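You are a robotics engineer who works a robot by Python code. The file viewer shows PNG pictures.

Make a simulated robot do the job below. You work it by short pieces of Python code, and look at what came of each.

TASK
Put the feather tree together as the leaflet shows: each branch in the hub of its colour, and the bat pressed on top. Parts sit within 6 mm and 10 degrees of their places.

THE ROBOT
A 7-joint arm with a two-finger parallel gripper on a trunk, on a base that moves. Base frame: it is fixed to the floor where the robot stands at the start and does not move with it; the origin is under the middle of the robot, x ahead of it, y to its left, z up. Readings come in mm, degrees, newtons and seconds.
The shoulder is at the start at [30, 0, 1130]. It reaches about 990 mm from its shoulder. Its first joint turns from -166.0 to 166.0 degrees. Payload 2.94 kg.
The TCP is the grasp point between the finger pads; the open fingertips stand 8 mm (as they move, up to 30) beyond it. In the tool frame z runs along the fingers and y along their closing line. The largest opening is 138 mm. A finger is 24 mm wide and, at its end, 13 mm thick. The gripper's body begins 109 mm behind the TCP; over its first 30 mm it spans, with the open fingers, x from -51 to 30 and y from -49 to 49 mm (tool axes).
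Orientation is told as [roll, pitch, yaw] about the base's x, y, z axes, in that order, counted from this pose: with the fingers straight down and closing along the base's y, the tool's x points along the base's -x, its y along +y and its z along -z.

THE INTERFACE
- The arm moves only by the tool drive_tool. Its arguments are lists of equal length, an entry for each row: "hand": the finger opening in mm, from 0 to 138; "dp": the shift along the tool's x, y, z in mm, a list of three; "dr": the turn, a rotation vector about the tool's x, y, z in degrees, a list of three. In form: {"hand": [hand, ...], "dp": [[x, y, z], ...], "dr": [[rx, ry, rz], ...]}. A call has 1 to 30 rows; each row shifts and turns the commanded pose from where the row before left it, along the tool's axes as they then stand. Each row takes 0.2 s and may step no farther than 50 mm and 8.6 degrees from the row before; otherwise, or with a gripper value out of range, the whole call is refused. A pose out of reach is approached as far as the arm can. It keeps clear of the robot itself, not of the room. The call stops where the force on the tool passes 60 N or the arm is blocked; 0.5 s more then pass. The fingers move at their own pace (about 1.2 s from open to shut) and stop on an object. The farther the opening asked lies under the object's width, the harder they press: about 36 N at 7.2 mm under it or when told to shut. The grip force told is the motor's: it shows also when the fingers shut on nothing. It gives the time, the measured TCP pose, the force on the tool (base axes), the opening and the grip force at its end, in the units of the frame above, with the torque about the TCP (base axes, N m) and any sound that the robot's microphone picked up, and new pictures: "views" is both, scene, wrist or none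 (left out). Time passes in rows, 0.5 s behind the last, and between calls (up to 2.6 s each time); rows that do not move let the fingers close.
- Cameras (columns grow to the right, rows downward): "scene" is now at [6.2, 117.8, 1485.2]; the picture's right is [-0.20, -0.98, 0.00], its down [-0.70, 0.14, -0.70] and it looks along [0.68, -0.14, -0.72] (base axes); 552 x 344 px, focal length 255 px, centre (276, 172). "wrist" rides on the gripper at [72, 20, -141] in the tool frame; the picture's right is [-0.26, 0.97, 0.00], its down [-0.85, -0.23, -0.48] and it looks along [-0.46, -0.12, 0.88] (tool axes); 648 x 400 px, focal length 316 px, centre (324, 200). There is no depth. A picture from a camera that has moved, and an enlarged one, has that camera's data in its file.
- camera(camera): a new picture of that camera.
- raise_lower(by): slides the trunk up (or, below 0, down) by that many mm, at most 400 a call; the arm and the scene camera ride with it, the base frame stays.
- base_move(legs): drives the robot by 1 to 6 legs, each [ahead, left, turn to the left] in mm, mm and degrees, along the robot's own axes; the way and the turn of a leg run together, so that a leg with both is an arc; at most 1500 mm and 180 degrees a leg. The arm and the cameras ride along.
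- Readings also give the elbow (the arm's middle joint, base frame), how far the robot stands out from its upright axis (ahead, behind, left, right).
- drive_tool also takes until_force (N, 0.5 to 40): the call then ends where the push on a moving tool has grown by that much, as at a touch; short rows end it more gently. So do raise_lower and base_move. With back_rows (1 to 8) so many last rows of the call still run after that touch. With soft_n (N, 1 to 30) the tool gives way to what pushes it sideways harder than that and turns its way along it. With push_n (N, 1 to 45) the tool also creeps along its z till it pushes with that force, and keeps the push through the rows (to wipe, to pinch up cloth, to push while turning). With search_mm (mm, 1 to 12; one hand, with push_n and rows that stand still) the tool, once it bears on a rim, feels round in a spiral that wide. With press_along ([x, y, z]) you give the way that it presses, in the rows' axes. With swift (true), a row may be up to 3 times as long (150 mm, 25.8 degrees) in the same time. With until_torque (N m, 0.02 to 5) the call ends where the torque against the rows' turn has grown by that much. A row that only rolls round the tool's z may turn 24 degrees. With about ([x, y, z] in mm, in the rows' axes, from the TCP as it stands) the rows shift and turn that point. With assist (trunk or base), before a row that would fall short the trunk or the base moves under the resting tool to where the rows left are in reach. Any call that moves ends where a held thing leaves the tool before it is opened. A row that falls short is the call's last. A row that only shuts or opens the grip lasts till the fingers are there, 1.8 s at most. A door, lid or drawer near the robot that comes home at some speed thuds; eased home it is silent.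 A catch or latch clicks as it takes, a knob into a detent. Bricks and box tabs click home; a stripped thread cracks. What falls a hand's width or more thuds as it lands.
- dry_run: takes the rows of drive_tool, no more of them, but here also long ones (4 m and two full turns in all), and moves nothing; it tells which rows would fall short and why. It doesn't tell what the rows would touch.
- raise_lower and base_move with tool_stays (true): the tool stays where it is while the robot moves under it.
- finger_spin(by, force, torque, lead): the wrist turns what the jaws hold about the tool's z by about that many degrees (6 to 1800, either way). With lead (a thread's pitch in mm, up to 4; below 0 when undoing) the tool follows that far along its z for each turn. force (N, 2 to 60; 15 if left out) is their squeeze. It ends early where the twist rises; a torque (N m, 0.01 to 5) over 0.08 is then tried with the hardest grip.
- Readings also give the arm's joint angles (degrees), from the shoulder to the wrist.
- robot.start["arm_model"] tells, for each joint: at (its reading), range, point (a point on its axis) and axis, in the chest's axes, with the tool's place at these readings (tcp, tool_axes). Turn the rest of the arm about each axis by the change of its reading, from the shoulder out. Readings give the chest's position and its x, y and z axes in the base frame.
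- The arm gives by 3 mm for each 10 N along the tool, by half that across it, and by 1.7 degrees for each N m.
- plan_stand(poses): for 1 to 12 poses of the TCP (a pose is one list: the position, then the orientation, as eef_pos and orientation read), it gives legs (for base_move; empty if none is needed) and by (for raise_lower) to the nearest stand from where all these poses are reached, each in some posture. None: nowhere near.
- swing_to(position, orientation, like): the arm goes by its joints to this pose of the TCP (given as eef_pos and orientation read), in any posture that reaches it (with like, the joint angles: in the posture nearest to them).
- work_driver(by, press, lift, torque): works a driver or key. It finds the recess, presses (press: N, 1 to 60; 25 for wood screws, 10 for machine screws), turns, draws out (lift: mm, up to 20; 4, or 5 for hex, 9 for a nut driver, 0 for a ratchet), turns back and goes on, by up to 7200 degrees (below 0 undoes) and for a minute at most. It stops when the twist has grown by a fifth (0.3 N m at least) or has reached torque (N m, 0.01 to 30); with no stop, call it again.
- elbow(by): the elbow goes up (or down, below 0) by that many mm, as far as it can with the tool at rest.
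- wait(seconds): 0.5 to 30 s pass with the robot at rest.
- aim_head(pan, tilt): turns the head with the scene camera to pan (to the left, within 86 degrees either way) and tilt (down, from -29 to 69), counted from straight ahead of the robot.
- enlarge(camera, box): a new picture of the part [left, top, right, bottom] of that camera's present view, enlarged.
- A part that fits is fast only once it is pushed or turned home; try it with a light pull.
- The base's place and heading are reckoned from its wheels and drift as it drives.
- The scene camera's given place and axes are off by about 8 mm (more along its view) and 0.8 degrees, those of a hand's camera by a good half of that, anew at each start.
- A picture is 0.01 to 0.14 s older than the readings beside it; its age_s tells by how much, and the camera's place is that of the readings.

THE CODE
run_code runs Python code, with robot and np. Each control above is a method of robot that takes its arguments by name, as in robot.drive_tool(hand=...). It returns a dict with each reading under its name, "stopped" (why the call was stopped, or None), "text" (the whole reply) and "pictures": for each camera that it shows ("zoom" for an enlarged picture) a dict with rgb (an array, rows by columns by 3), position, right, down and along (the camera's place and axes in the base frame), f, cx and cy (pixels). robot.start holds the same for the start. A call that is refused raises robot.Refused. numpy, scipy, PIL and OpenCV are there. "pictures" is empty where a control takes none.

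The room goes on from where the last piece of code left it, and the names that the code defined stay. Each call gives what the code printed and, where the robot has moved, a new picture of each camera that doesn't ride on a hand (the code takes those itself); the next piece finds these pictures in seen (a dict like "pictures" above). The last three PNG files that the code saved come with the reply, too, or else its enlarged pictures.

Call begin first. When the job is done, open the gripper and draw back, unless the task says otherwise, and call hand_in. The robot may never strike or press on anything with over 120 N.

Request:
begin()

```text
The code runs in /workdir/runs/start0.
time: 0.0
eef_pos: [426.1, -69.9, 1122.2]
orientation: [0.0, 0.1, 0.0]
contact_force: [0.1, 0.1, -0.6]
wrist_torque: [0.01, 0.03, 0.0]
opening: 138.1
gripper_force: 0.1
joint angles: [19.0, 4.7, 9.5, 105.9, -0.8, 69.4, -9.2]
elbow: [94.7, -16.4, 1487.1]
trunk travel left (down, up): [-350.0, 104.0]
robot x, y, heading: [3.5, -1.9, -0.1]
stands out: [478.0, 283.0, 283.0, 283.0]
chest position: [0.8, 0.4, 1128.6]
chest axes: [[1.0, 0.0, 0.0], [0.0, 1.0, 0.0], [0.0, 0.0, 1.0]]
head pan, tilt: [-11.3, 45.8]
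at 0 s; pictures: scene
```

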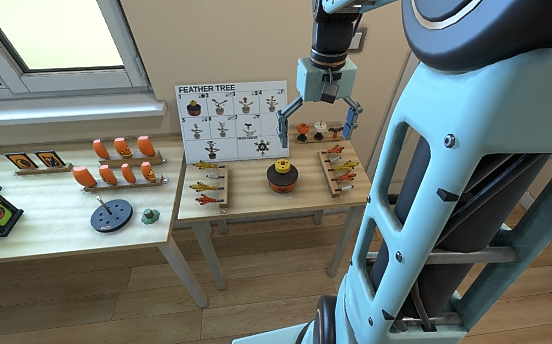

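```python
from PIL import Image
import json
print({k:v for k,v in robot.start.items() if k not in ('pictures','text')})
r=robot.enlarge(camera='scene',box=[170,75,295,170])
Image.fromarray(r['pictures']['zoom']['rgb']).save('a.png')
r=robot.enlarge(camera='scene',box=[175,110,375,230])
Image.fromarray(r['pictures']['zoom']['rgb']).save('b.png')
r=robot.camera(camera='wrist')
Image.fromarray(r['pictures']['wrist']['rgb']).save('c.png')
print(r['text'])
print({k:v for k,v in r['pictures']['wrist'].items() if k!='rgb'})
```

```text
{'stopped': None, 'time': 0.0, 'eef_pos': [426.1, -69.9, 1122.2], 'orientation': [0.0, 0.1, 0.0], 'contact_force': [0.1, 0.1, -0.6], 'wrist_torque': [0.01, 0.03, 0.0], 'opening': 138.1, 'gripper_force': 0.1, 'joint angles': [19.0, 4.7, 9.5, 105.9, -0.8, 69.4, -9.2], 'elbow': [94.7, -16.4, 1487.1], 'trunk travel left (down, up)': [-350.0, 104.0], 'robot x, y, heading': [3.5, -1.9, -0.1], 'stands out': [478.0, 283.0, 283.0, 283.0], 'chest position': [0.8, 0.4, 1128.6], 'chest axes': [[1.0, 0.0, 0.0], [0.0, 1.0, 0.0], [0.0, 0.0, 1.0]], 'head pan, tilt': [-11.3, 45.8], 'arm_model': {'at': [18.96, 4.7, 9.46, 105.95, -0.83, 69.4, -9.24], 'range': [[-164.0, 164.0], [-84.0, 118.0], [-147.0, 147.0], [2.0, 147.0], [-164.0, 164.0], [-115.0, 115.0], [-172.0, 172.0]], 'point': [[30.0, 0.0, -140.0], [30.0, 0.0, 0.0], [38.4, -2.9, 107.6], [91.6, -15.2, 356.0], [206.8, -34.5, 348.6], [426.7, -70.2, 265.0], [426.8, -70.2, 195.0]], 'axis': [[0.0, 0.0, -1.0], [0.3249, 0.9458, 0.0], [0.0776, -0.0266, 0.9966], [0.1655, 0.9861, 0.0135], [0.924, -0.1503, -0.3517], [0.1605, 0.987, -0.0001], [0.0001, -0.0001, -1.0]], 'slides': [False, False, False, False, False, False, False], 'tcp': [426.8, -70.3, -7.0], 'tool_axes': [[-1.0, 0.0, -0.0001], [0.0, 1.0, -0.0001], [0.0001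, -0.0001, -1.0]]}}
taken
{'position': array([ 353.1,  -49.7, 1263.5]), 'right': array([ 2.644e-01,  9.644e-01, -8.000e-04]), 'down': array([ 0.8479, -0.2321,  0.4767]), 'along': array([ 0.4595, -0.1267, -0.8791]), 'f': 316.2, 'cx': 324.0, 'cy': 200.0, 'age_s': 0.017}
at 0 s; pictures: a.png, b.png, c.png
```

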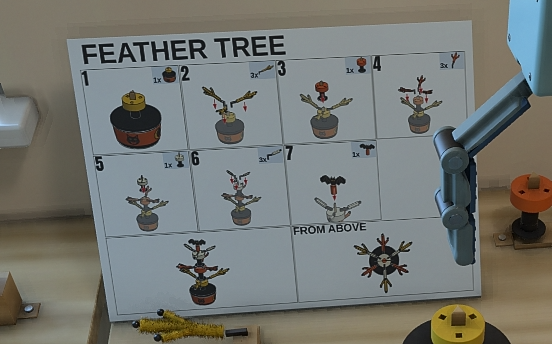

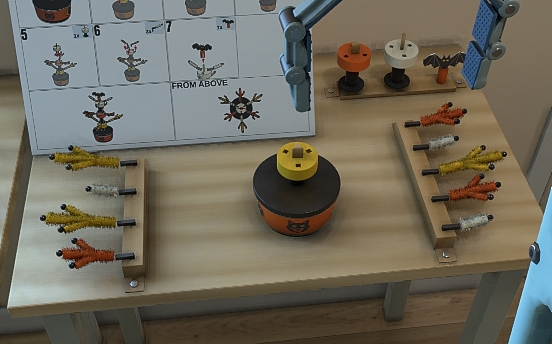

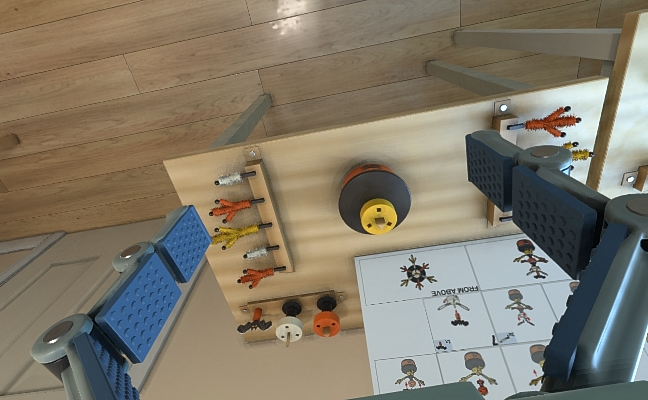

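```python
def zoom(cam,box,name):
    r=robot.enlarge(camera=cam,box=box)
    p=r['pictures']['zoom']
    Image.fromarray(p['rgb']).save(name)
    return p
p=zoom('scene',[182,86,242,124],'a.png')
print(p['rgb'].shape,{k:v for k,v in p.items() if k!='rgb'})
zoom('scene',[228,84,288,122],'b.png')
zoom('scene',[186,108,276,164],'c.png')
```

```text
(344, 552, 3) {'position': array([   6.2,  117.8, 1485.2]), 'right': array([-0.1957, -0.9807,  0.    ]), 'down': array([-0.7028,  0.1403, -0.6974]), 'along': array([ 0.6839, -0.1365, -0.7167]), 'f': 2304.7, 'cx': 855.4, 'cy': 778.5, 'age_s': 0.046}
at 0 s; pictures: a.png, b.png, c.png
```

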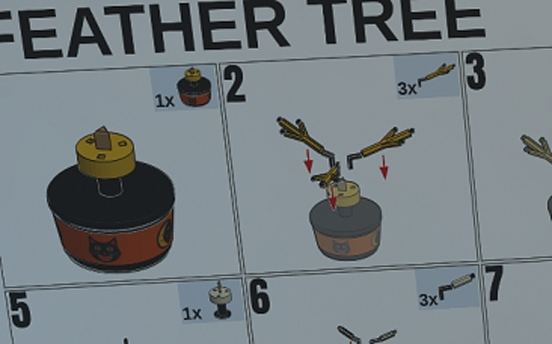

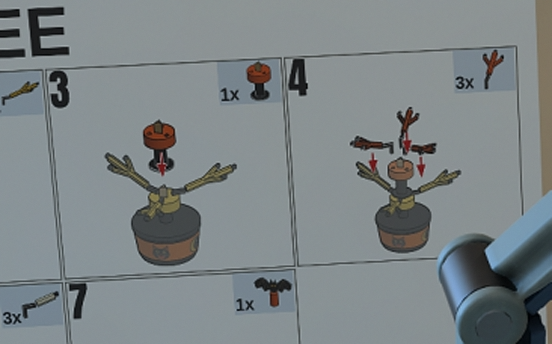

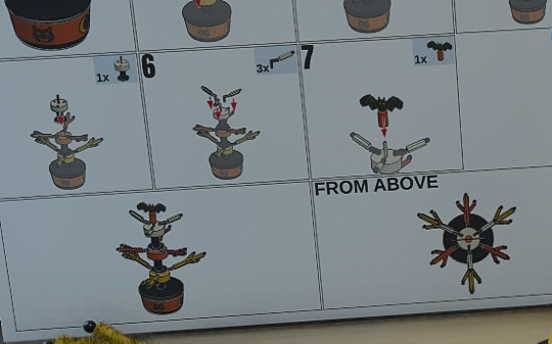

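```python
import cv2, time
from scipy.spatial.transform import Rotation as Rot
np.set_printoptions(precision=2,suppress=True,linewidth=160)
R0=np.diag([-1.,1,-1])
def rpy2R(o): return Rot.from_euler('xyz',o,degrees=True).as_matrix()@R0
def R2rpy(R): return Rot.from_matrix(R@R0.T).as_euler('xyz',degrees=True)
def ray(p,u,v):
    d=np.array(p['along'])+np.array(p['right'])*(u-p['cx'])/p['f']+np.array(p['down'])*(v-p['cy'])/p['f']
    return np.array(p['position'],float),d/np.linalg.norm(d)
def tri(obs):
    A=np.zeros((3,3));b=np.zeros(3);rs=[]
    for p,u,v in obs:
        o,d=ray(p,u,v);M=np.eye(3)-np.outer(d,d);A+=M;b+=M@o;rs.append((o,M))
    X=np.linalg.solve(A,b)
    return X,[round(float(np.linalg.norm(M@(X-o))),2) for o,M in rs]
def onz(p,u,v,z):
    o,d=ray(p,u,v);return o+d*(z-o[2])/d[2]
def proj(p,X):
    X=np.asarray(X,float)-p['position']
    z=X@np.array(p['along'])
    return np.stack([p['cx']+p['f']*(X@np.array(p['right']))/z,p['cy']+p['f']*(X@np.array(p['down']))/z],-1)
S0=robot.camera(camera='scene')['pictures']['scene']
W0=robot.camera(camera='wrist')['pictures']['wrist']
for n,a,b in [('hub',(283,164),(379,218)),('orange',(302.5,128),(327,324)),('white',(320.5,126.5),(289,331)),('screwL',(223.5,212.5),(503,107)),('screwR',(336.5,202),(252,153)),('corner',(178,220),(608,76)),('cornerR',(367,204),(163,160))]:
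    print(n,tri([(S0,*a),(W0,*b)]))
zoom('wrist',[195,140,315,300],'a.png')
zoom('wrist',[225,280,365,360],'b.png')
zoom('wrist',[320,150,440,245],'c.png')
```

```text
hub (array([605.4 , -31.98, 884.22]), [7.16, 7.16])
orange (array([ 863.8 , -176.72,  826.5 ]), [8.39, 8.39])
white (array([ 805.5 , -233.01,  872.06]), [6.93, 6.93])
screwL (array([531.17, 190.68, 769.43]), [4.84, 4.84])
screwR (array([ 492.65, -199.91,  783.41]), [7.31, 7.31])
corner (array([525.46, 337.78, 773.66]), [6.18, 6.18])
cornerR (array([ 450.16, -297.29,  822.34]), [24.53, 24.53])
at 0 s; pictures: a.png, b.png, c.png
```

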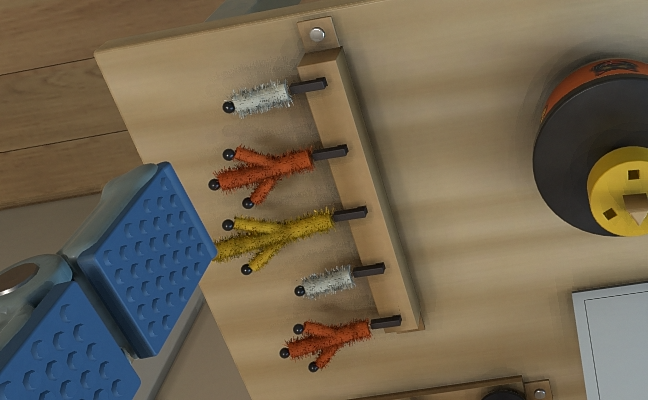

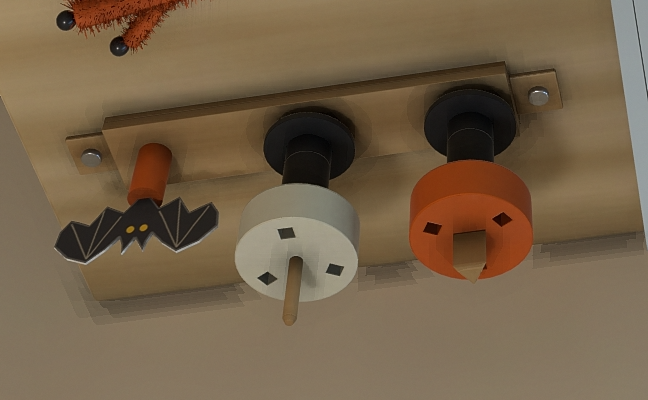

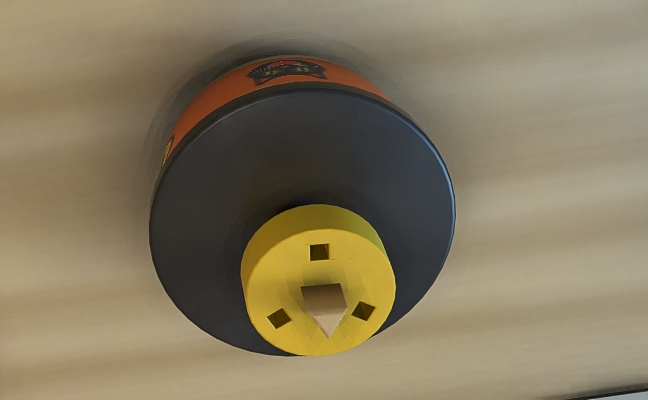

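```python
ST={}
LOG=[]
def upd(r):
    ST['p']=np.array(r['eef_pos'],float);ST['R']=rpy2R(r['orientation']);ST['o']=np.array(r['orientation']);ST['r']=r
    return r
def brief(r):
    print('t',r['time'],'pos',r['eef_pos'],'ori',r['orientation'],'F',r['contact_force'],'T',r['wrist_torque'],'open',r['opening'],'gf',r['gripper_force'],'stop',r['stopped'],'J',r['joint angles'])
    ex={k:v for k,v in r.items() if k not in ('time','eef_pos','orientation','contact_force','wrist_torque','opening','gripper_force','stopped','joint angles','text','pictures','elbow','trunk travel left (down, up)','robot x, y, heading','stands out','chest position','chest axes','head pan, tilt')}
    if ex: print('   extra',ex)
HAND=[138.]
upd(robot.wait(seconds=0.5))
def rows_to(p0,Ra,p1,Rb,step=40,astep=7,nmin=1):
    rv=Rot.from_matrix(Ra.T@Rb).as_rotvec(degrees=True)
    n=int(max(nmin,np.ceil(np.linalg.norm(p1-p0)/step),np.ceil(np.linalg.norm(rv)/astep)))
    dp=[];dr=[];R=Ra.copy()
    for i in range(n):
        dp.append((R.T@((p1-p0)/n)).tolist());dr.append((rv/n).tolist())
        R=R@Rot.from_rotvec(rv/n,degrees=True).as_matrix()
    return dp,dr
def goto(p=None,o=None,R=None,hand=None,step=40,astep=7,quiet=False,settle=0,**kw):
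    p=ST['p'] if p is None else np.array(p,float)
    if R is None: R=ST['R'] if o is None else rpy2R(o)
    if hand is not None: HAND[0]=float(hand)
    dp,dr=rows_to(ST['p'],ST['R'],p,R,step,astep)
    dp+=[[0,0,0]]*settle;dr+=[[0,0,0]]*settle
    for i in range(0,len(dp),30):
        r=upd(robot.drive_tool(hand=[HAND[0]]*len(dp[i:i+30]),dp=dp[i:i+30],dr=dr[i:i+30],**kw))
        if r['stopped']: break
    if not quiet or r['stopped']: brief(r)
    return r
def dry(p,o=None,R=None):
    if R is None: R=rpy2R(o)
    dp,dr=rows_to(ST['p'],ST['R'],np.array(p,float),R,100,20)
    r=robot.dry_run(hand=[HAND[0]]*len(dp),dp=dp,dr=dr);print(r['text']);return r
PICS={}
def snap(name,save=None):
    r=robot.camera(camera='wrist');p=dict(r['pictures']['wrist']);p['tp']=ST['p'].copy();p['tR']=ST['R'].copy();PICS[name]=p
    if save: Image.fromarray(p['rgb']).save(save)
    return p
def wz(name,box,save=None):
    r=robot.enlarge(camera='wrist',box=[int(x) for x in box]);p=dict(r['pictures']['zoom']);p['tp']=ST['p'].copy();p['tR']=ST['R'].copy();PICS[name]=p
    if save: Image.fromarray(p['rgb']).save(save)
    return p
snap('w0')
print(ST['r']['text'])
goto([500,100,1100],[0,0,0]);snap('w1','a.png')
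goto([560,-150,1080],[0,0,0]);snap('w2','b.png')
```

```text
time: 0.5
eef_pos: [426.1, -69.8, 1122.3]
orientation: [0.0, 0.1, 0.0]
contact_force: [0.3, -0.2, -0.7]
mean force: [0.15, 0.06, -0.11]
wrist_torque: [0.04, 0.04, 0.0]
opening: 138.1
gripper_force: 0.1
joint angles: [19.0, 4.7, 9.5, 106.0, -0.8, 69.4, -9.2]
elbow: [94.7, -16.4, 1487.1]
trunk travel left (down, up): [-350.0, 104.0]
robot x, y, heading: [3.5, -1.9, -0.1]
stands out: [478.0, 283.0, 283.0, 283.0]
chest position: [0.8, 0.4, 1128.6]
chest axes: [[1.0, 0.0, 0.0], [0.0, 1.0, 0.0], [0.0, 0.0, 1.0]]
head pan, tilt: [-11.3, 45.8]
t 2.1 pos [502.2, 101.0, 1100.9] ori [-0.1, 0.1, 0.0] F [-0.4, 0.4, -0.4] T [-0.01, 0.02, 0.0] open 138.1 gf 0.0 stop None J [1.7, 18.4, 17.4, 92.5, -5.8, 70.0, 16.9]
   extra {"joints allow a turn about the tool's z of": [160.0, -230.0]}
t 4.0 pos [558.4, -151.8, 1078.8] ori [0.2, 0.0, 0.1] F [1.0, 0.8, 0.0] T [0.01, -0.01, 0.0] open 138.1 gf 0.1 stop None J [22.1, 29.7, 9.1, 78.5, -4.5, 72.3, -12.9]
   extra {"joints allow a turn about the tool's z of": [200.0, -190.0]}
at 4 s; pictures: scene, a.png, b.png
```

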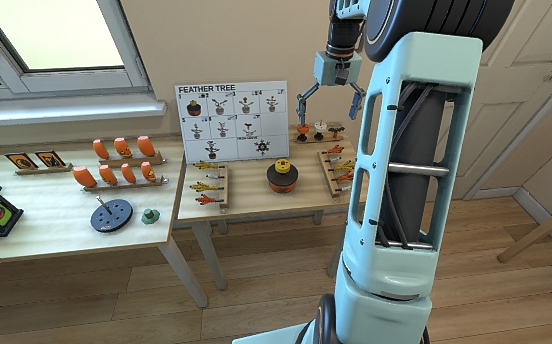

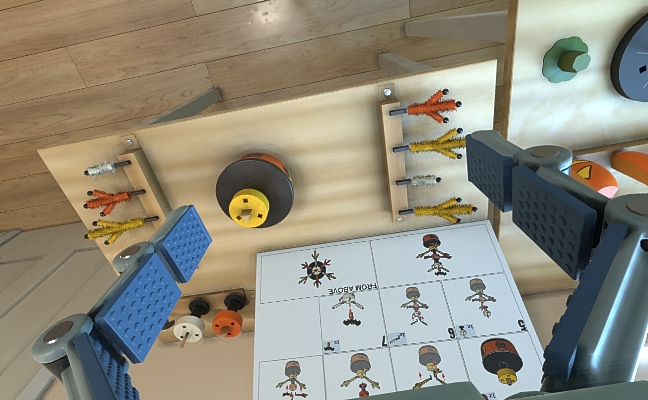

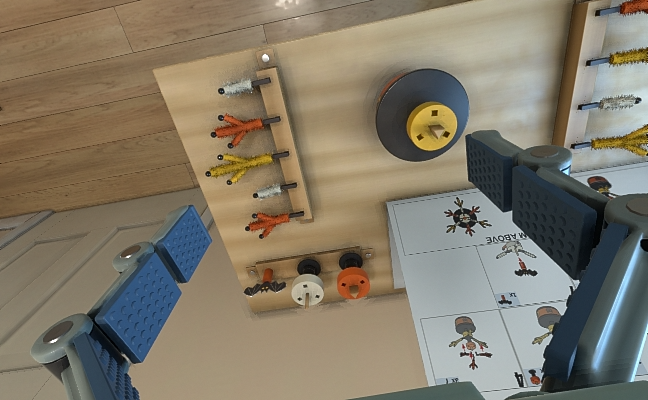

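```python
w0,w1,w2=PICS['w0'],PICS['w1'],PICS['w2']
for n,obs in [('hubtip',[(w0,381,229.5),(w2,441,138),(w1,244,221)]),
 ('screwR',[(w0,252,153),(w1,129,141),(w2,266,57.5)]),
 ('screwL',[(w0,503,107),(w1,387,92)]),
 ('cornerR',[(w0,163,160),(w1,38,150),(w2,153,69)]),
 ('cornerL',[(w0,608,76),(w1,497,59)]),
 ('leafR',[(w0,354,257),(w1,257,253),(w2,387,202)]),
 ('orange',[(w0,327,324),(w1,227,324),(w2,354,284)]),
 ('whitetip',[(w0,288,347),(w1,182,345),(w2,307,308)]),
 ('Rpeg1',[(w0,255,173),(w1,129,162),(w2,269,80)]),
 ('Rpeg5',[(w0,285,268),(w2,303,213)]),
 ]:
    print(n,tri(obs))
goto([500,100,1100],[0,0,0])
p=wz('l1',[280,240,350,295]);Image.fromarray(p['rgb']).rotate(180).save('a.png')
p=wz('l2',[385,228,485,285]);Image.fromarray(p['rgb']).rotate(180).save('b.png')
p=wz('l3',[310,285,450,395]);Image.fromarray(p['rgb']).rotate(180).save('c.png')
```

```text
hubtip (array([614.39, -37.78, 891.8 ]), [0.45, 1.16, 0.91])
screwR (array([ 496.2 , -213.02,  765.27]), [0.29, 0.19, 0.32])
screwL (array([528.29, 187.62, 767.36]), [0.08, 0.08])
cornerR (array([ 470.67, -366.22,  758.97]), [0.71, 1.53, 1.09])
cornerL (array([527.4 , 347.12, 753.96]), [0.16, 0.16])
leafR (array([750.25, -96.79, 769.29]), [0.74, 0.34, 0.51])
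orange (array([ 845.65, -178.78,  835.45]), [0.75, 0.23, 0.8])
whitetip (array([ 842.98, -254.99,  869.81]), [2.11, 2.35, 0.41])
Rpeg1 (array([ 521.84, -213.22,  790.75]), [0.84, 0.26, 1.08])
Rpeg5 (array([ 719.56, -227.92,  796.04]), [0.57, 0.57])
t 5.9 pos [499.8, 100.6, 1098.4] ori [-0.2, 0.0, -0.1] F [0.0, -0.1, 0.4] T [0.04, 0.0, -0.02] open 138.1 gf 0.0 stop None J [-0.1, 18.2, 15.2, 92.9, -5.3, 69.6, 16.5]
   extra {"joints allow a turn about the tool's z of": [160.0, -230.0]}
at 6 s; pictures: scene, a.png, b.png, c.png
```

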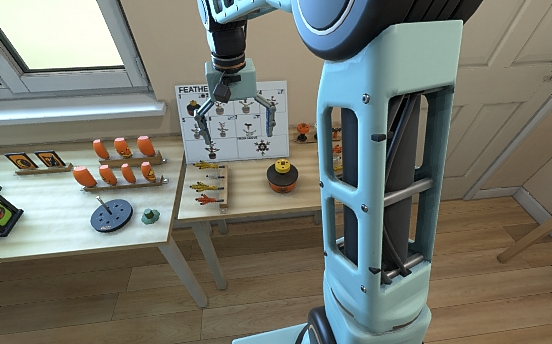

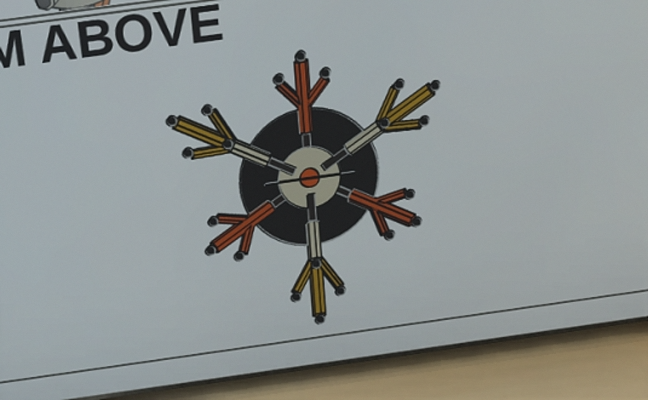

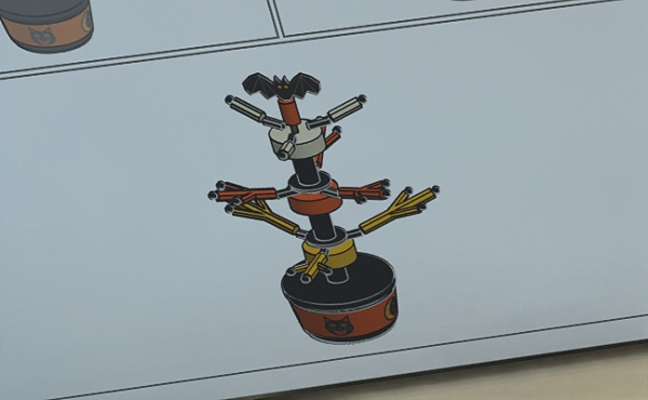

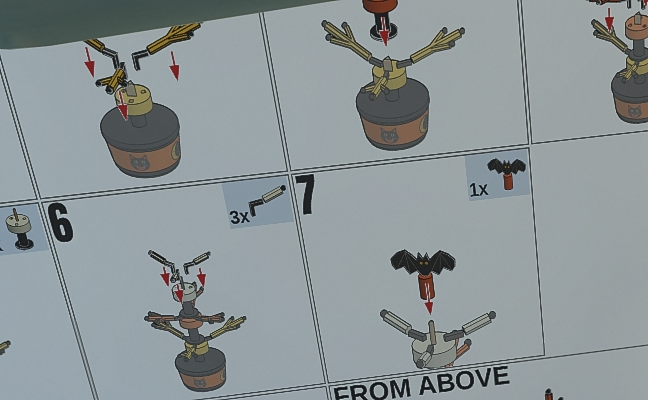

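```python
goto([420,0,1120],[0,0,0])
print(robot.plan_stand(poses=[[846,-179,850,0,0,0],[835,-330,850,0,0,0],[835,-330,950,0,0,0],[720,230,830,0,0,90],[520,-240,830,0,0,90],[610,-35,1100,0,0,0]])['text'])
r=upd(robot.base_move(legs=[[165,-90,0]]));print(r['text'])
snap('w3','a.png')
```

```text
t 7.1 pos [421.8, 0.7, 1122.0] ori [0.1, -0.2, 0.0] F [0.2, -0.5, -0.4] T [0.02, -0.01, -0.01] open 138.1 gf 0.1 stop None J [10.1, 2.8, 10.4, 108.3, -0.4, 68.7, 0.4]
   extra {"joints allow a turn about the tool's z of": [170.0, -170.0]}
legs: [[300.0, 0.0, 0.0]]
by: 0.0
time: 8.8
eef_pos: [586.0, -87.4, 1121.0]
orientation: [0.1, 0.0, 0.1]
contact_force: [0.4, 0.9, -0.1]
wrist_torque: [-0.02, -0.02, -0.01]
opening: 138.1
gripper_force: 0.1
joint angles: [10.0, 3.0, 10.5, 108.1, -0.6, 68.9, 0.7]
elbow: [243.9, -92.3, 1487.3]
trunk travel left (down, up): [-350.0, 104.0]
robot x, y, heading: [166.0, -89.3, 0.4]
stands out: [473.0, 283.0, 283.0, 283.0]
chest position: [164.9, -89.4, 1130.6]
chest axes: [[1.0, 0.0023, -0.0001], [-0.0023, 1.0, 0.0001], [0.0001, -0.0001, 1.0]]
head pan, tilt: [-11.3, 45.8]
at 9 s; pictures: scene, a.png
```

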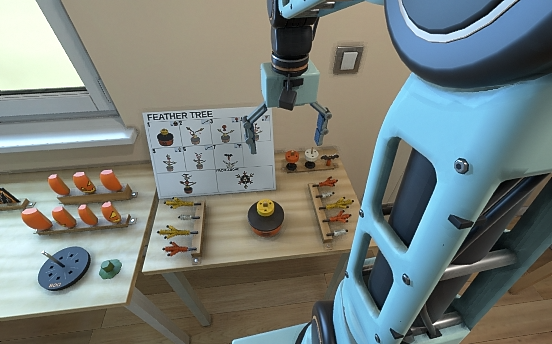

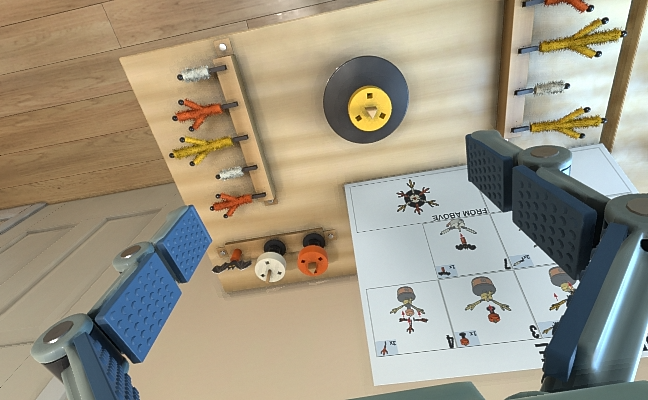

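```python
for P in ([846,-179,850,0,0,0],[835,-330,850,0,0,0],[835,-330,950,0,0,0],[720,230,830,0,0,90],[720,230,830,0,0,-90],[520,-240,830,0,0,90],[610,-35,1120,0,0,0]):
    print(P);dry(P[:3],P[3:])
goto([560,-40,1080],[0,0,0],hand=10,settle=5)
snap('w4','a.png')
p=robot.camera(camera='scene')['pictures']['scene']
c=proj(p,ST['p']);print(c)
zoom('scene',[int(c[0]-50),int(c[1]-45),int(c[0]+50),int(c[1]+20)],'b.png');
```

```text
[846, -179, 850, 0, 0, 0]
every row is in reach
[835, -330, 850, 0, 0, 0]
every row is in reach
[835, -330, 950, 0, 0, 0]
every row is in reach
[720, 230, 830, 0, 0, 90]
every row is in reach
[720, 230, 830, 0, 0, -90]
every row is in reach
[520, -240, 830, 0, 0, 90]
every row is in reach
[610, -35, 1120, 0, 0, 0]
every row is in reach
t 10.3 pos [560.4, -40.5, 1079.0] ori [-0.3, 0.0, 0.1] F [0.8, 1.0, -0.2] T [0.0, -0.04, 0.01] open 9.9 gf 0.1 stop None J [5.9, 1.8, 13.9, 116.6, -0.9, 61.7, 8.5]
   extra {'mean force': [0.0, 0.53, 0.07], "joints allow a turn about the tool's z of": [160.0, -180.0]}
[272.63 171.86]
at 10 s; pictures: scene, a.png, b.png
```

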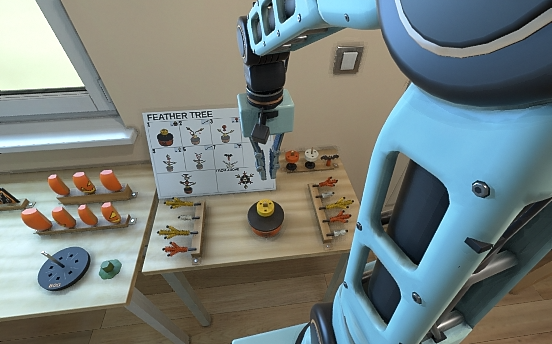

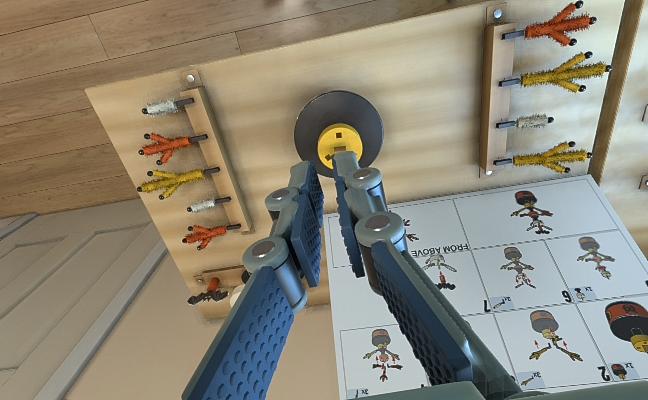

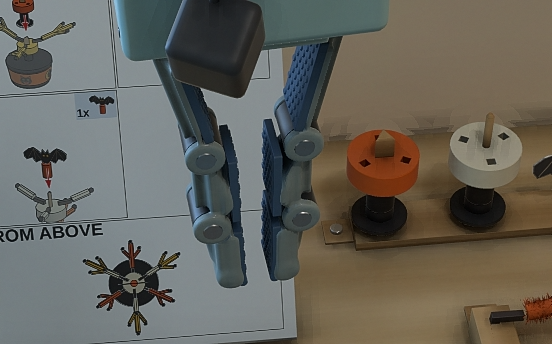

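```python
def look(name,X,half=30,save=None,base=None):
    # enlarged wrist picture round world point X
    b=base if base is not None else snap(name+'_f')
    c=proj(b,X); hw=half*1.62
    l=int(np.clip(c[0]-hw,0,648-2*hw));t=int(np.clip(c[1]-half,0,400-2*half))
    return wz(name,[l,t,l+int(round(2*hw)),t+2*half],save)
HUB=np.array([612,-36,868.])
goto([560,-40,980],[0,0,0],hand=138,settle=3)
snap('c0_f','a.png')
p=look('c0',HUB,half=50,save='b.png')
print({k:v for k,v in p.items() if k!='rgb'})
```

```text
t 11.6 pos [560.3, -39.1, 980.1] ori [0.5, -0.1, 0.0] F [0.7, 0.5, -0.5] T [-0.01, 0.0, -0.01] open 137.7 gf 0.2 stop None J [5.0, 10.6, 13.5, 125.1, -2.9, 44.5, 10.4]
   extra {'mean force': [0.02, -0.19, -0.88], "joints allow a turn about the tool's z of": [170.0, -240.0]}
{'position': array([ 487. ,  -19.6, 1122.4]), 'right': array([0.26, 0.97, 0.01]), 'down': array([ 0.85, -0.23,  0.48]), 'along': array([ 0.46, -0.12, -0.88]), 'f': 1264.8, 'cx': 260.0, 'cy': 252.0, 'age_s': 0.019, 'tp': array([560.3, -39.1, 980.1]), 'tR': array([[-1.  , -0.  ,  0.  ],
       [ 0.  ,  1.  ,  0.01],
       [-0.  ,  0.01, -1.  ]])}
at 12 s; pictures: scene, a.png, b.png
```

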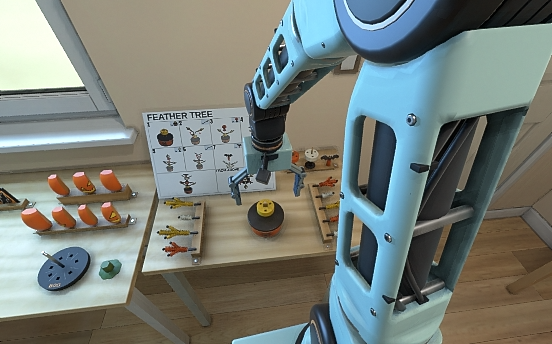

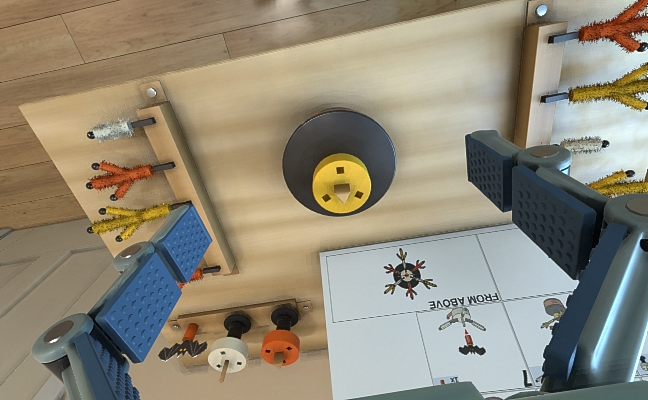

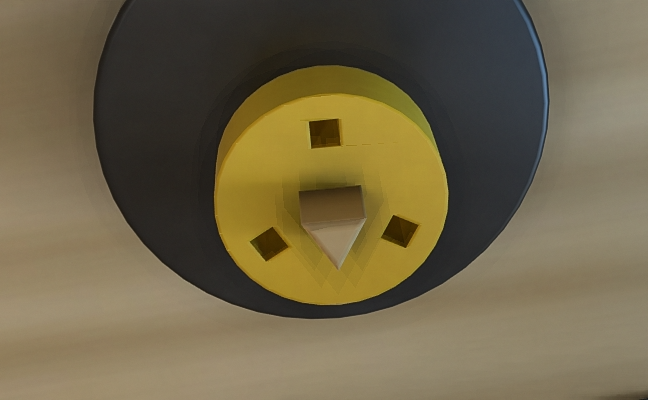

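```python
views=[([600,-36,950],[0,0,0]),([610,30,970],[0,0,0]),([600,-100,970],[0,0,0]),([520,-40,960],[0,0,0]),
       ([610,-36,950],[0,0,45]),([610,-36,950],[0,0,90]),([610,-90,1000],[0,0,90]),([610,-36,950],[0,0,135]),
       ([610,-36,1020],[0,0,45]),([600,-36,950],[0,15,0]),([600,-36,950],[0,-15,0]),
       ([610,-36,950],[0,0,-45]),([610,-36,950],[0,0,-90]),([610,20,1000],[0,0,-90]),([610,-36,950],[0,0,-135]),([610,-36,950],[0,0,-170]),
       ([610,-36,960],[0,0,-90]),([610,-36,960],[15,0,0]),([610,-36,960],[-15,0,0])]
for i,(P,o) in enumerate(views):
    r=goto(P,o,quiet=True,settle=2)
    if r['stopped']: break
    upd(robot.wait(seconds=0.5))
    look('c%d'%(i+1),HUB,half=50)
    print(i+1,ST['p'],ST['o'],ST['r']['joint angles'])
def montage(names,cols,save,scale=0.5):
    ims=[cv2.resize(PICS[n]['rgb'] if isinstance(n,str) else n,None,fx=scale,fy=scale,interpolation=cv2.INTER_AREA) for n in names]
    while len(ims)%cols: ims.append(np.zeros_like(ims[0]))
    Image.fromarray(np.vstack([np.hstack(ims[i:i+cols]) for i in range(0,len(ims),cols)])).save(save)
montage(['c%d'%i for i in range(20)],4,'a.png')
```

```text
1 [601.1 -36.2 951.3] [-0.1  0.   0.1] [3.4, 19.2, 12.4, 119.0, -6.2, 42.4, 13.0]
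2 [608.1  30.4 968.9] [-0.1  0.   0.1] [-4.0, 20.0, 14.1, 114.0, -6.7, 46.8, 21.9]
3 [ 600.  -100.9  971.4] [-0.1  0.   0.1] [10.3, 16.6, 9.9, 118.6, -4.1, 45.2, 2.2]
4 [521.5 -38.5 959.5] [ 0.   0.1 -0.5] [3.9, 8.0, 13.1, 133.1, -2.9, 39.3, 11.9]
5 [608.4 -36.  949.3] [ 0.   0.3 45. ] [8.7, 20.9, 18.6, 117.4, -9.9, 43.2, -28.9]
6 [610.2 -37.8 951. ] [-0.3 -0.1 90. ] [19.1, 22.4, 30.6, 117.4, -16.4, 43.9, -68.4]
7 [ 610.8  -88.1 1000.3] [ 0.2 -0.1 90. ] [27.5, 16.8, 31.6, 115.0, -11.2, 51.2, -79.9]
8 [609.9 -36.9 950. ] [  0.    0.1 135.3] [25.7, 24.5, 39.0, 117.3, -21.8, 45.3, -108.8]
9 [ 608.7  -37.3 1019.4] [ 0.1 -0.1 44.9] [13.5, 14.2, 23.5, 113.2, -6.9, 53.8, -31.3]
10 [600.1 -34.6 950.4] [-0.1 15.1  0.1] [4.2, 29.3, 13.6, 104.8, -5.2, 61.8, 11.7]
11 [601.4 -35.4 949.8] [  0.3 -15.1  -0.3] [1.4, 11.8, 10.9, 132.5, -12.1, 21.4, 19.9]
12 [608.9 -36.  950.7] [ -0.1  -0.2 -45.1] [-4.4, 20.1, 3.3, 117.3, -2.0, 42.6, 54.2]
13 [610.1 -36.5 949.5] [  0.   -0.1 -89.8] [-12.4, 20.3, -6.1, 117.0, 3.0, 42.9, 94.4]
14 [608.7  19.7 999.8] [  0.   -0.1 -89.7] [-18.7, 16.6, -4.9, 112.4, 1.8, 51.2, 102.8]
15 [610.3 -36.2 949.6] [  -0.2    0.  -135.4] [-17.8, 20.8, -12.5, 116.9, 6.7, 43.1, 136.7]
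16 [611.  -35.2 950.3] [   0.    -0.1 -170. ] [-24.6, 21.3, -20.2, 117.0, 10.6, 43.5, 168.1]
17 [610.  -36.5 959.7] [  0.1  -0.2 -89.9] [-11.7, 19.0, -5.1, 116.9, 2.1, 44.0, 95.4]
18 [610.1 -36.3 959.9] [15.  -0.1  0. ] [20.1, 20.8, 20.3, 117.9, 11.7, 43.3, -9.4]
19 [609.9 -36.2 959.7] [-14.7   0.1  -0.1] [-9.1, 22.1, 8.6, 114.3, -22.7, 50.7, 33.0]
at 55 s; pictures: scene, a.png
```

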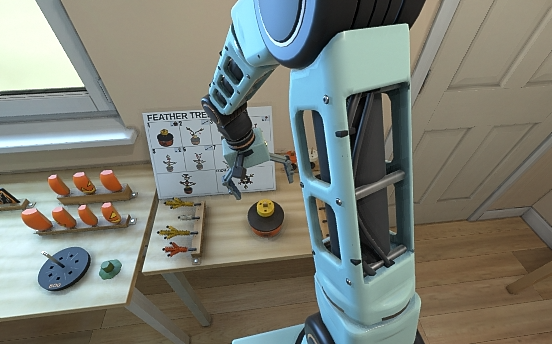

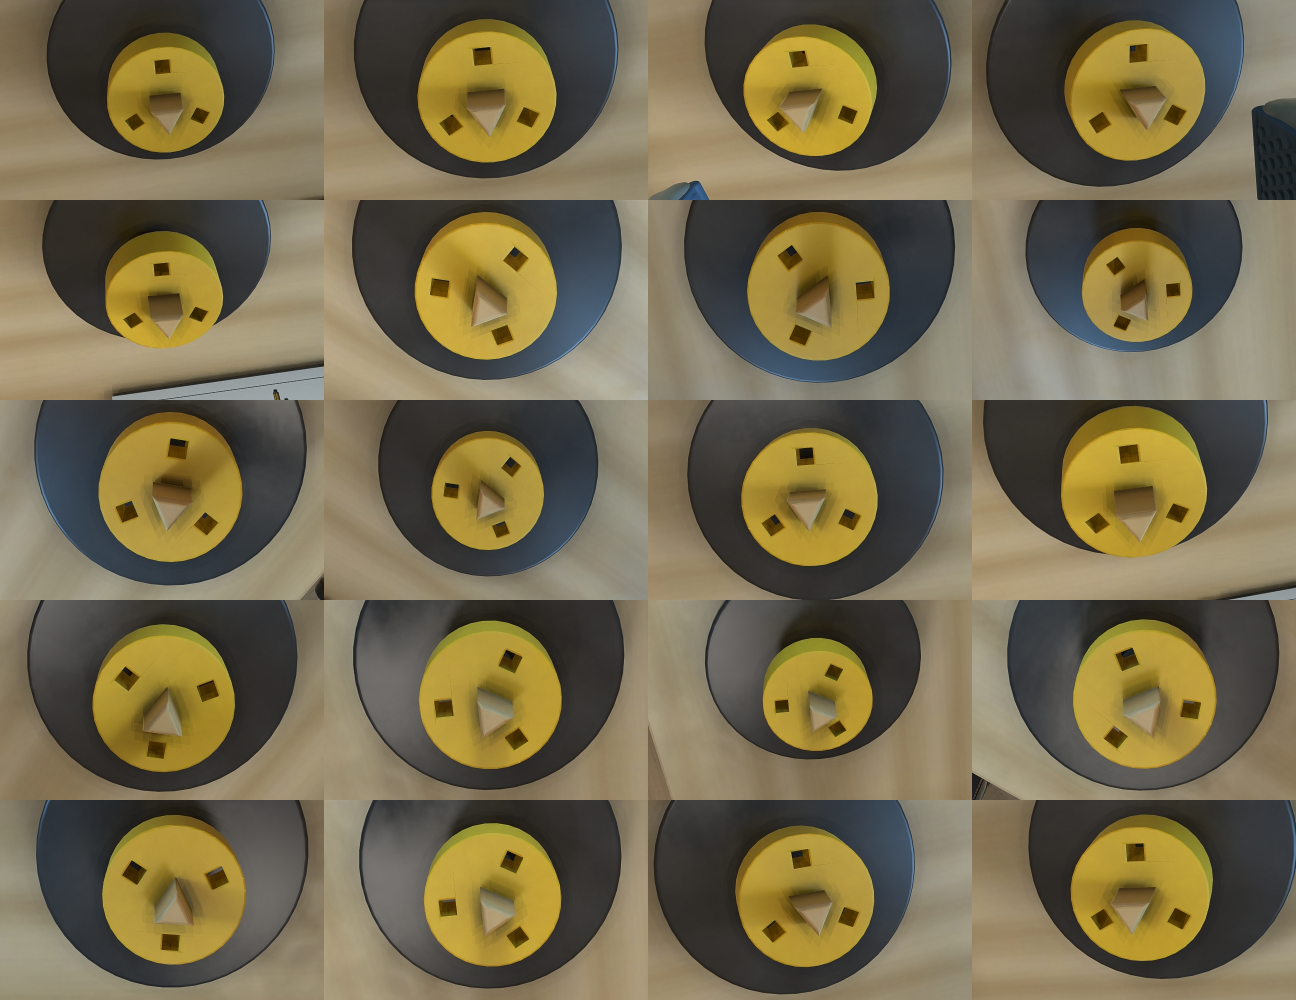

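```python
goto([600,-36,980],[0,0,0],quiet=True)
from scipy.optimize import least_squares
from scipy import ndimage as ndi
def find_hole(p,X,rad=26,dbg=None):
    c=proj(p,X);im=p['rgb'].astype(float)[:,:,0]
    x0,y0=int(c[0])-rad-14,int(c[1])-rad-14
    if x0<0 or y0<0: return None
    sub=im[y0:y0+2*rad+29,x0:x0+2*rad+29]
    hi=np.percentile(sub,65);lo=np.percentile(sub,4)
    m=sub<(0.5*hi+0.5*max(lo,0.45*hi))
    m=ndi.binary_opening(m,iterations=2)
    lab,n=ndi.label(m)
    best=None
    for k in range(1,n+1):
        mk=ndi.binary_fill_holes(lab==k)
        ys,xs=np.nonzero(mk)
        if xs.min()==0 or ys.min()==0 or xs.max()==sub.shape[1]-1 or ys.max()==sub.shape[0]-1: continue
        if len(xs)<250: continue
        d=np.hypot(xs.mean()+x0-c[0],ys.mean()+y0-c[1])
        if best is None or d<best[0]: best=(d,xs.mean()+x0,ys.mean()+y0,len(xs))
    return best
c0=PICS['c0'];c1=PICS['c1'];c3=PICS['c3'];c2=PICS['c2']
H=[tri([(c0,*a),(c1,*b),(c2,*c),(c3,*d)]) for a,b,c,d in [((325,133),(317,111),(302,118),(333,105)),((269,243),(254,250),(260,242),(256,245)),((400,231),(408,235),(400,230),(406,229))]]
print(H)
H=np.array([h[0] for h in H])
```

```text
[(array([593.27, -32.53, 871.8 ]), [0.76, 0.23, 0.58, 0.48]), (array([615.98, -50.94, 871.96]), [0.63, 0.47, 0.91, 0.28]), (array([620.66, -22.09, 872.03]), [0.71, 0.39, 0.58, 0.51])]
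at 56 s; pictures: scene
```

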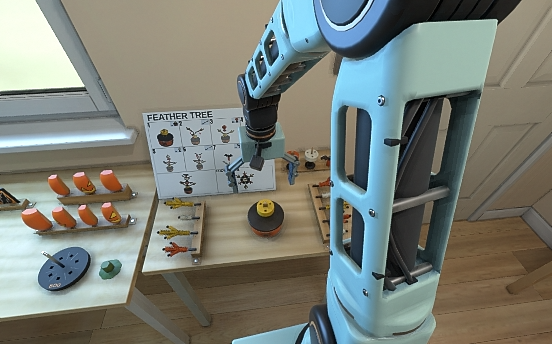

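```python
OBS=[];dbg=[]
for i in range(20):
    p=PICS['c%d'%i];im=p['rgb'].copy()
    for k in range(3):
        b=find_hole(p,H[k],rad=40)
        c=proj(p,H[k]);cv2.circle(im,(int(c[0]),int(c[1])),3,(0,0,255),-1)
        if b: 
            OBS.append(('c%d'%i,k,b[1],b[2]));cv2.circle(im,(int(b[1]),int(b[2])),3,(255,255,255),-1)
    dbg.append(im)
montage(dbg,4,'a.png')
def corr(p,x):
    q=dict(p);C=np.stack([p['right'],p['down'],p['along']],1)
    U,_,Vt=np.linalg.svd(C);C=U@Vt
    q['position']=p['position']+C@x[:3]
    C=C@Rot.from_rotvec(x[3:6],degrees=True).as_matrix()
    q['right'],q['down'],q['along']=C.T
    return q
def res(x):
    out=[]
    for n,k,u,v in OBS:
        q=corr(PICS[n],x[:6]);X=x[6+3*k:9+3*k]
        d=np.linalg.norm(X-q['position'])
        out+=list((proj(q,X)-[u+.5,v+.5])*d/q['f'])
    return np.array(out+list(x[:3]/4*0.3)+list(x[3:6]/0.5*0.3))
s=least_squares(res,np.r_[np.zeros(6),H.ravel()],loss='soft_l1',f_scale=0.5)
print(len(OBS),s.x[:6],s.x[6:].reshape(3,3),np.std(s.fun))
print(np.sqrt(np.diag(np.linalg.inv(s.jac.T@s.jac)))*0.4)
f=s.fun[:-6].reshape(-1,2)
for i in range(20): print(i,np.array([f[j] for j in range(len(OBS)) if OBS[j][0]=='c%d'%i]).ravel())
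```

```text
58 [-0.99 -2.7   6.35 -0.41 -0.18  0.02] [[595.06 -35.28 865.7 ]
 [617.7  -53.62 865.81]
 [622.41 -24.81 865.68]] 1.0537217629434696
[0.77 0.77 0.63 0.16 0.17 0.13 0.13 0.13 0.67 0.14 0.15 0.68 0.15 0.14 0.68]
0 [-0.69 -0.8  -0.62 -0.96 -0.68 -0.91]
1 [-0.36 -0.2  -0.3  -0.28 -0.27 -0.23]
2 [-0.31  0.82 -0.16  0.77 -0.13  0.71]
3 [0.09 0.15 0.07 0.11 0.09 0.17]
4 [ 0.02 -0.25  0.18 -0.58 -0.05 -0.55]
5 [0.32 0.45 0.49 0.41 0.33 0.3 ]
6 [-1.13 -0.43 -1.24 -0.42 -1.32 -0.43]
7 [0.48 0.77 0.46 0.91 0.38 0.77]
8 [ 0.09 -0.08  0.08  0.13  0.01 -0.08]
9 [ 0.33 -0.26  0.39 -0.22  0.37 -0.22]
10 [0.71 0.64 0.78 0.64 0.82 0.69]
11 [-0.67  0.04 -0.54 -0.05 -0.54 -0.06]
12 [ 0.17 -1.77  0.4  -1.77]
13 [0.61 0.15 0.45 0.03 0.55 0.25]
14 [-0.39  0.25 -0.54  0.17 -0.45  0.38]
15 [-0.48 -0.32  9.97 -0.32]
16 [-0.38 -0.21 -0.49 -0.08 -0.49 -0.16]
17 [0.31 0.48 0.24 0.38 0.35 0.47]
18 [ 0.18 -1.24  0.3  -1.17  0.34 -1.24]
19 [-0.3   0.33 -0.27  0.27 -0.24  0.35]
at 56 s; pictures: a.png
```

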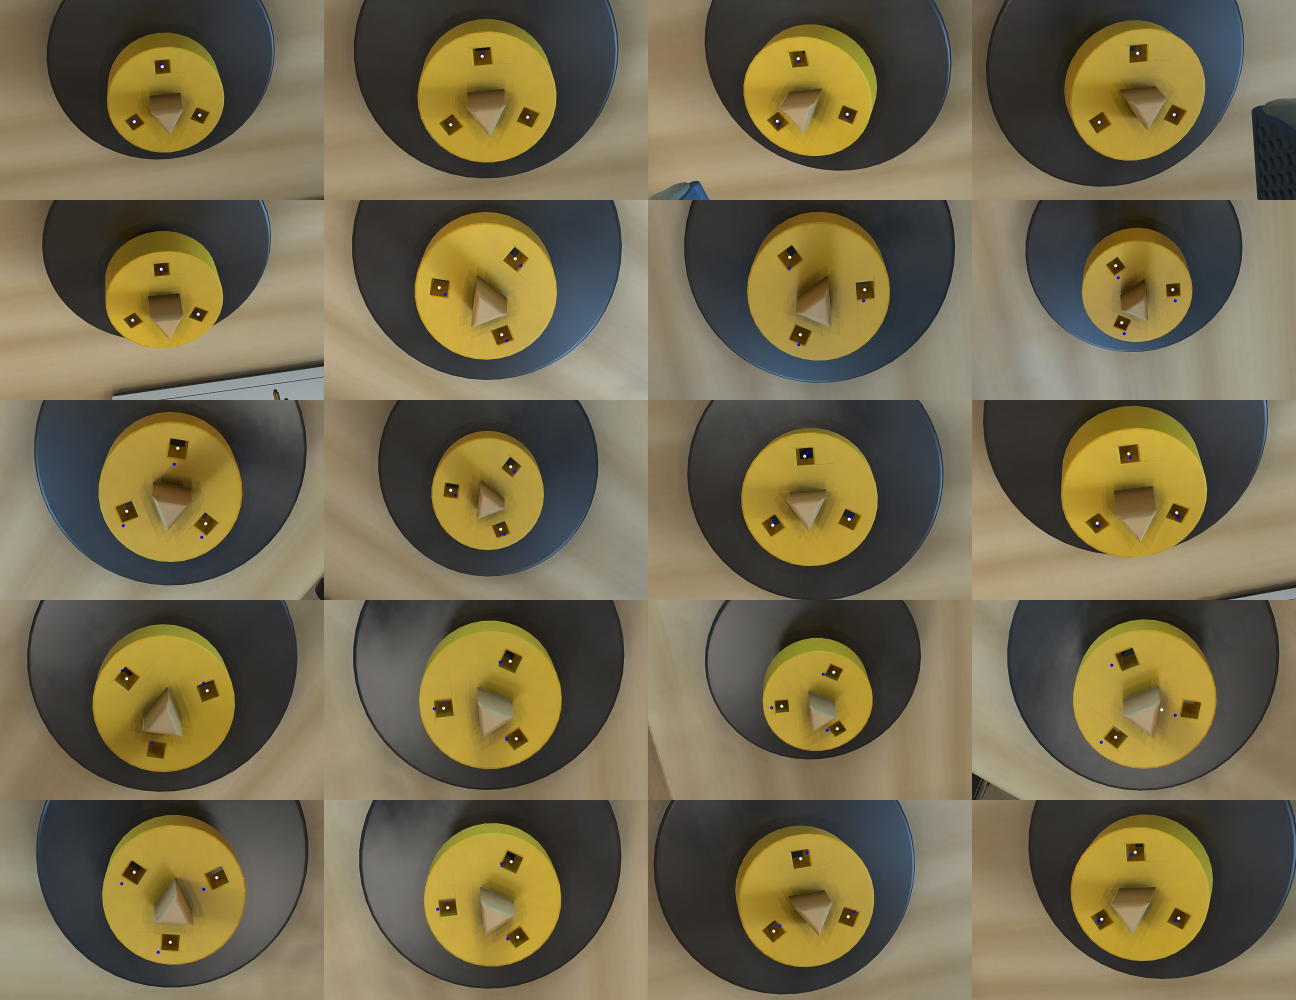

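```python
OBS=[o for o in OBS if not (o[0]=='c15' and o[1]!=1 and False)]
f=res(s.x)[:-6].reshape(-1,2)
OBS=[o for o,e in zip(OBS,f) if np.abs(e).max()<3]
s=least_squares(res,s.x,loss='soft_l1',f_scale=0.7)
CAL=s.x[:6].copy();HY=s.x[6:].reshape(3,3).copy();print(CAL,HY,HY.mean(0))
for h in HY: d=h-HY.mean(0);print(np.hypot(d[0],d[1]),np.degrees(np.arctan2(d[1],d[0])))
def P(n): return corr(PICS[n],CAL)
CMD={'p':ST['p'].copy(),'R':ST['R'].copy()}
ERR=[]
def resync():
    CMD['p']=ST['p'].copy();CMD['R']=ST['R'].copy()
def goto(p=None,o=None,R=None,hand=None,step=40,astep=7,quiet=False,settle=0,**kw):
    p=CMD['p'].copy() if p is None else np.array(p,float)
    if R is None: R=CMD['R'].copy() if o is None else rpy2R(o)
    if hand is not None: HAND[0]=float(hand)
    dp,dr=rows_to(CMD['p'],CMD['R'],p,R,step,astep)
    dp+=[[0,0,0]]*settle;dr+=[[0,0,0]]*settle
    for i in range(0,len(dp),30):
        r=upd(robot.drive_tool(hand=[HAND[0]]*len(dp[i:i+30]),dp=dp[i:i+30],dr=dr[i:i+30],**kw))
        if r['stopped']: break
    if r['stopped'] or kw: resync()
    else:
        CMD['p']=p;CMD['R']=R
        e=np.r_[ST['p']-p,Rot.from_matrix(ST['R']@R.T).as_rotvec(degrees=True)];ERR.append(e)
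        if not quiet: print('   err',e)
    if not quiet or r['stopped']: brief(r)
    return r
goto([600,150,960],[0,0,0],settle=2);snap('L0','a.png')
goto([640,205,900],[0,0,85],settle=2);snap('L1','b.png')
goto([540,220,900],[0,0,0],settle=2);snap('L2','c.png')
```

```text
[-1.1  -2.72  6.29 -0.42 -0.16  0.01] [[595.05 -35.31 865.78]
 [617.78 -53.69 865.75]
 [622.4  -24.84 865.78]] [611.74 -37.95 865.77]
16.89979099826709 171.02513799616437
16.859393070551743 -69.0223458265431
16.891741580608908 50.88275522553143
   err [-1.9  1.   0.4  0.4  0.6 -0.1]
t 58.0 pos [598.1, 151.0, 960.4] ori [0.4, 0.6, -0.1] F [-0.6, 1.0, -0.1] T [0.0, -0.03, 0.0] open 137.7 gf 0.1 stop None J [-17.1, 26.7, 16.3, 106.0, -8.8, 49.0, 37.9]
   extra {'mean force': [0.19, 0.13, -0.26], "joints allow a turn about the tool's z of": [190.0, -250.0]}
   err [-2.6   0.6   0.7   0.56  0.66  0.4 ]
t 61.1 pos [637.4, 205.6, 900.7] ori [0.7, -0.5, 85.4] F [-0.6, -0.1, 0.2] T [-0.02, 0.0, 0.03] open 137.7 gf 0.0 stop None J [-9.7, 44.0, 33.4, 93.8, -28.3, 51.2, -31.5]
   extra {'mean force': [0.16, 0.26, -0.07], "joints allow a turn about the tool's z of": [260.0, -160.0]}
   err [-2.7 -0.2  1.3  0.4  0.3 -0. ]
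t 64.2 pos [537.3, 219.8, 901.3] ori [0.4, 0.3, 0.0] F [-0.2, 0.4, -0.6] T [0.01, -0.01, -0.02] open 137.7 gf 0.0 stop None J [-30.9, 31.3, 13.2, 109.9, -9.9, 39.9, 50.1]
   extra {'mean force': [0.01, -0.45, 0.11], "joints allow a turn about the tool's z of": [180.0, -260.0]}
at 64 s; pictures: scene, a.png, b.png, c.png
```

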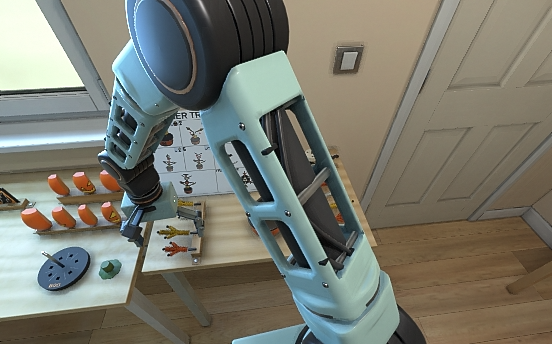

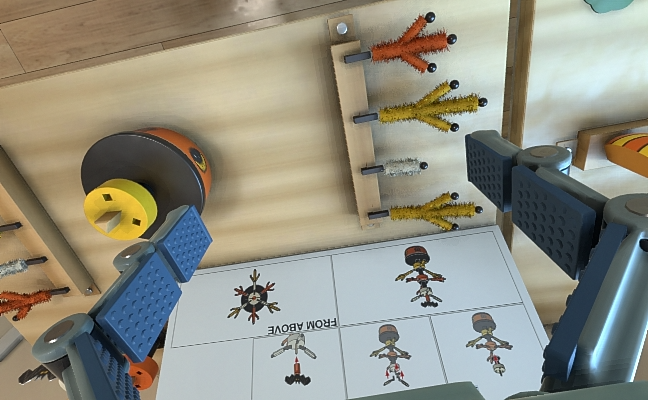

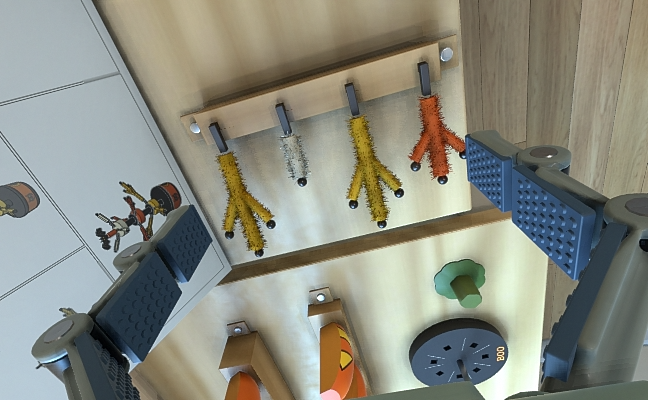

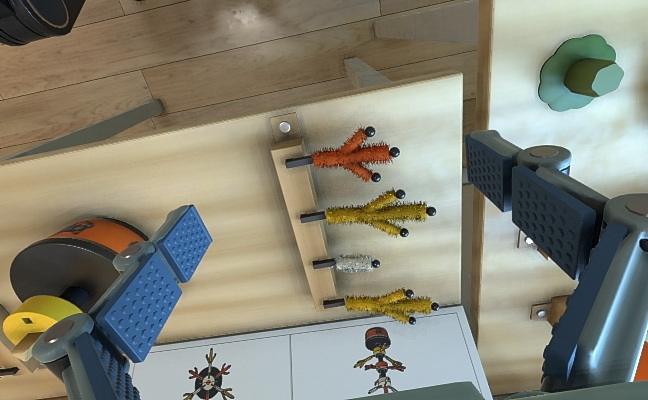

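```python
def blend(g=0.4):
    CMD['p']=CMD['p']+g*(ST['p']-CMD['p'])
    CMD['R']=Rot.from_rotvec(g*Rot.from_matrix(ST['R']@CMD['R'].T).as_rotvec()).as_matrix()@CMD['R']
CMD['p']=CMD['p']+np.array([-2.5,0.3,0.9]);CMD['R']=Rot.from_rotvec([0.45,0.5,0.1],degrees=True).as_matrix()@CMD['R']
_goto=goto
def goto(*a,g=0.25,**k):
    r=_goto(*a,**k)
    if not r['stopped']: blend(g)
    return r
wz('L2z',[265,115,427,215],'a.png')
wz('L2y',[285,170,447,270])
goto([520,215,880],[0,-20,0],settle=2);snap('L3','b.png')
look('L3z',[556,215,805],half=50,save='c.png');
```

```text
err [-0.2   0.7   0.2  -0.38  0.1  -0.14]
t 65.4 pos [519.8, 215.7, 880.2] ori [-0.4, -19.9, 0.0] F [0.1, 0.2, -0.1] T [0.0, 0.02, -0.02] open 137.7 gf 0.0 stop None J [-63.6, 28.0, -12.5, 125.9, -35.7, 17.9, 86.6]
   extra {'mean force': [0.23, -0.34, -0.27], "joints allow a turn about the tool's z of": [170.0, -290.0]}
at 65 s; pictures: scene, a.png, b.png, c.png
```

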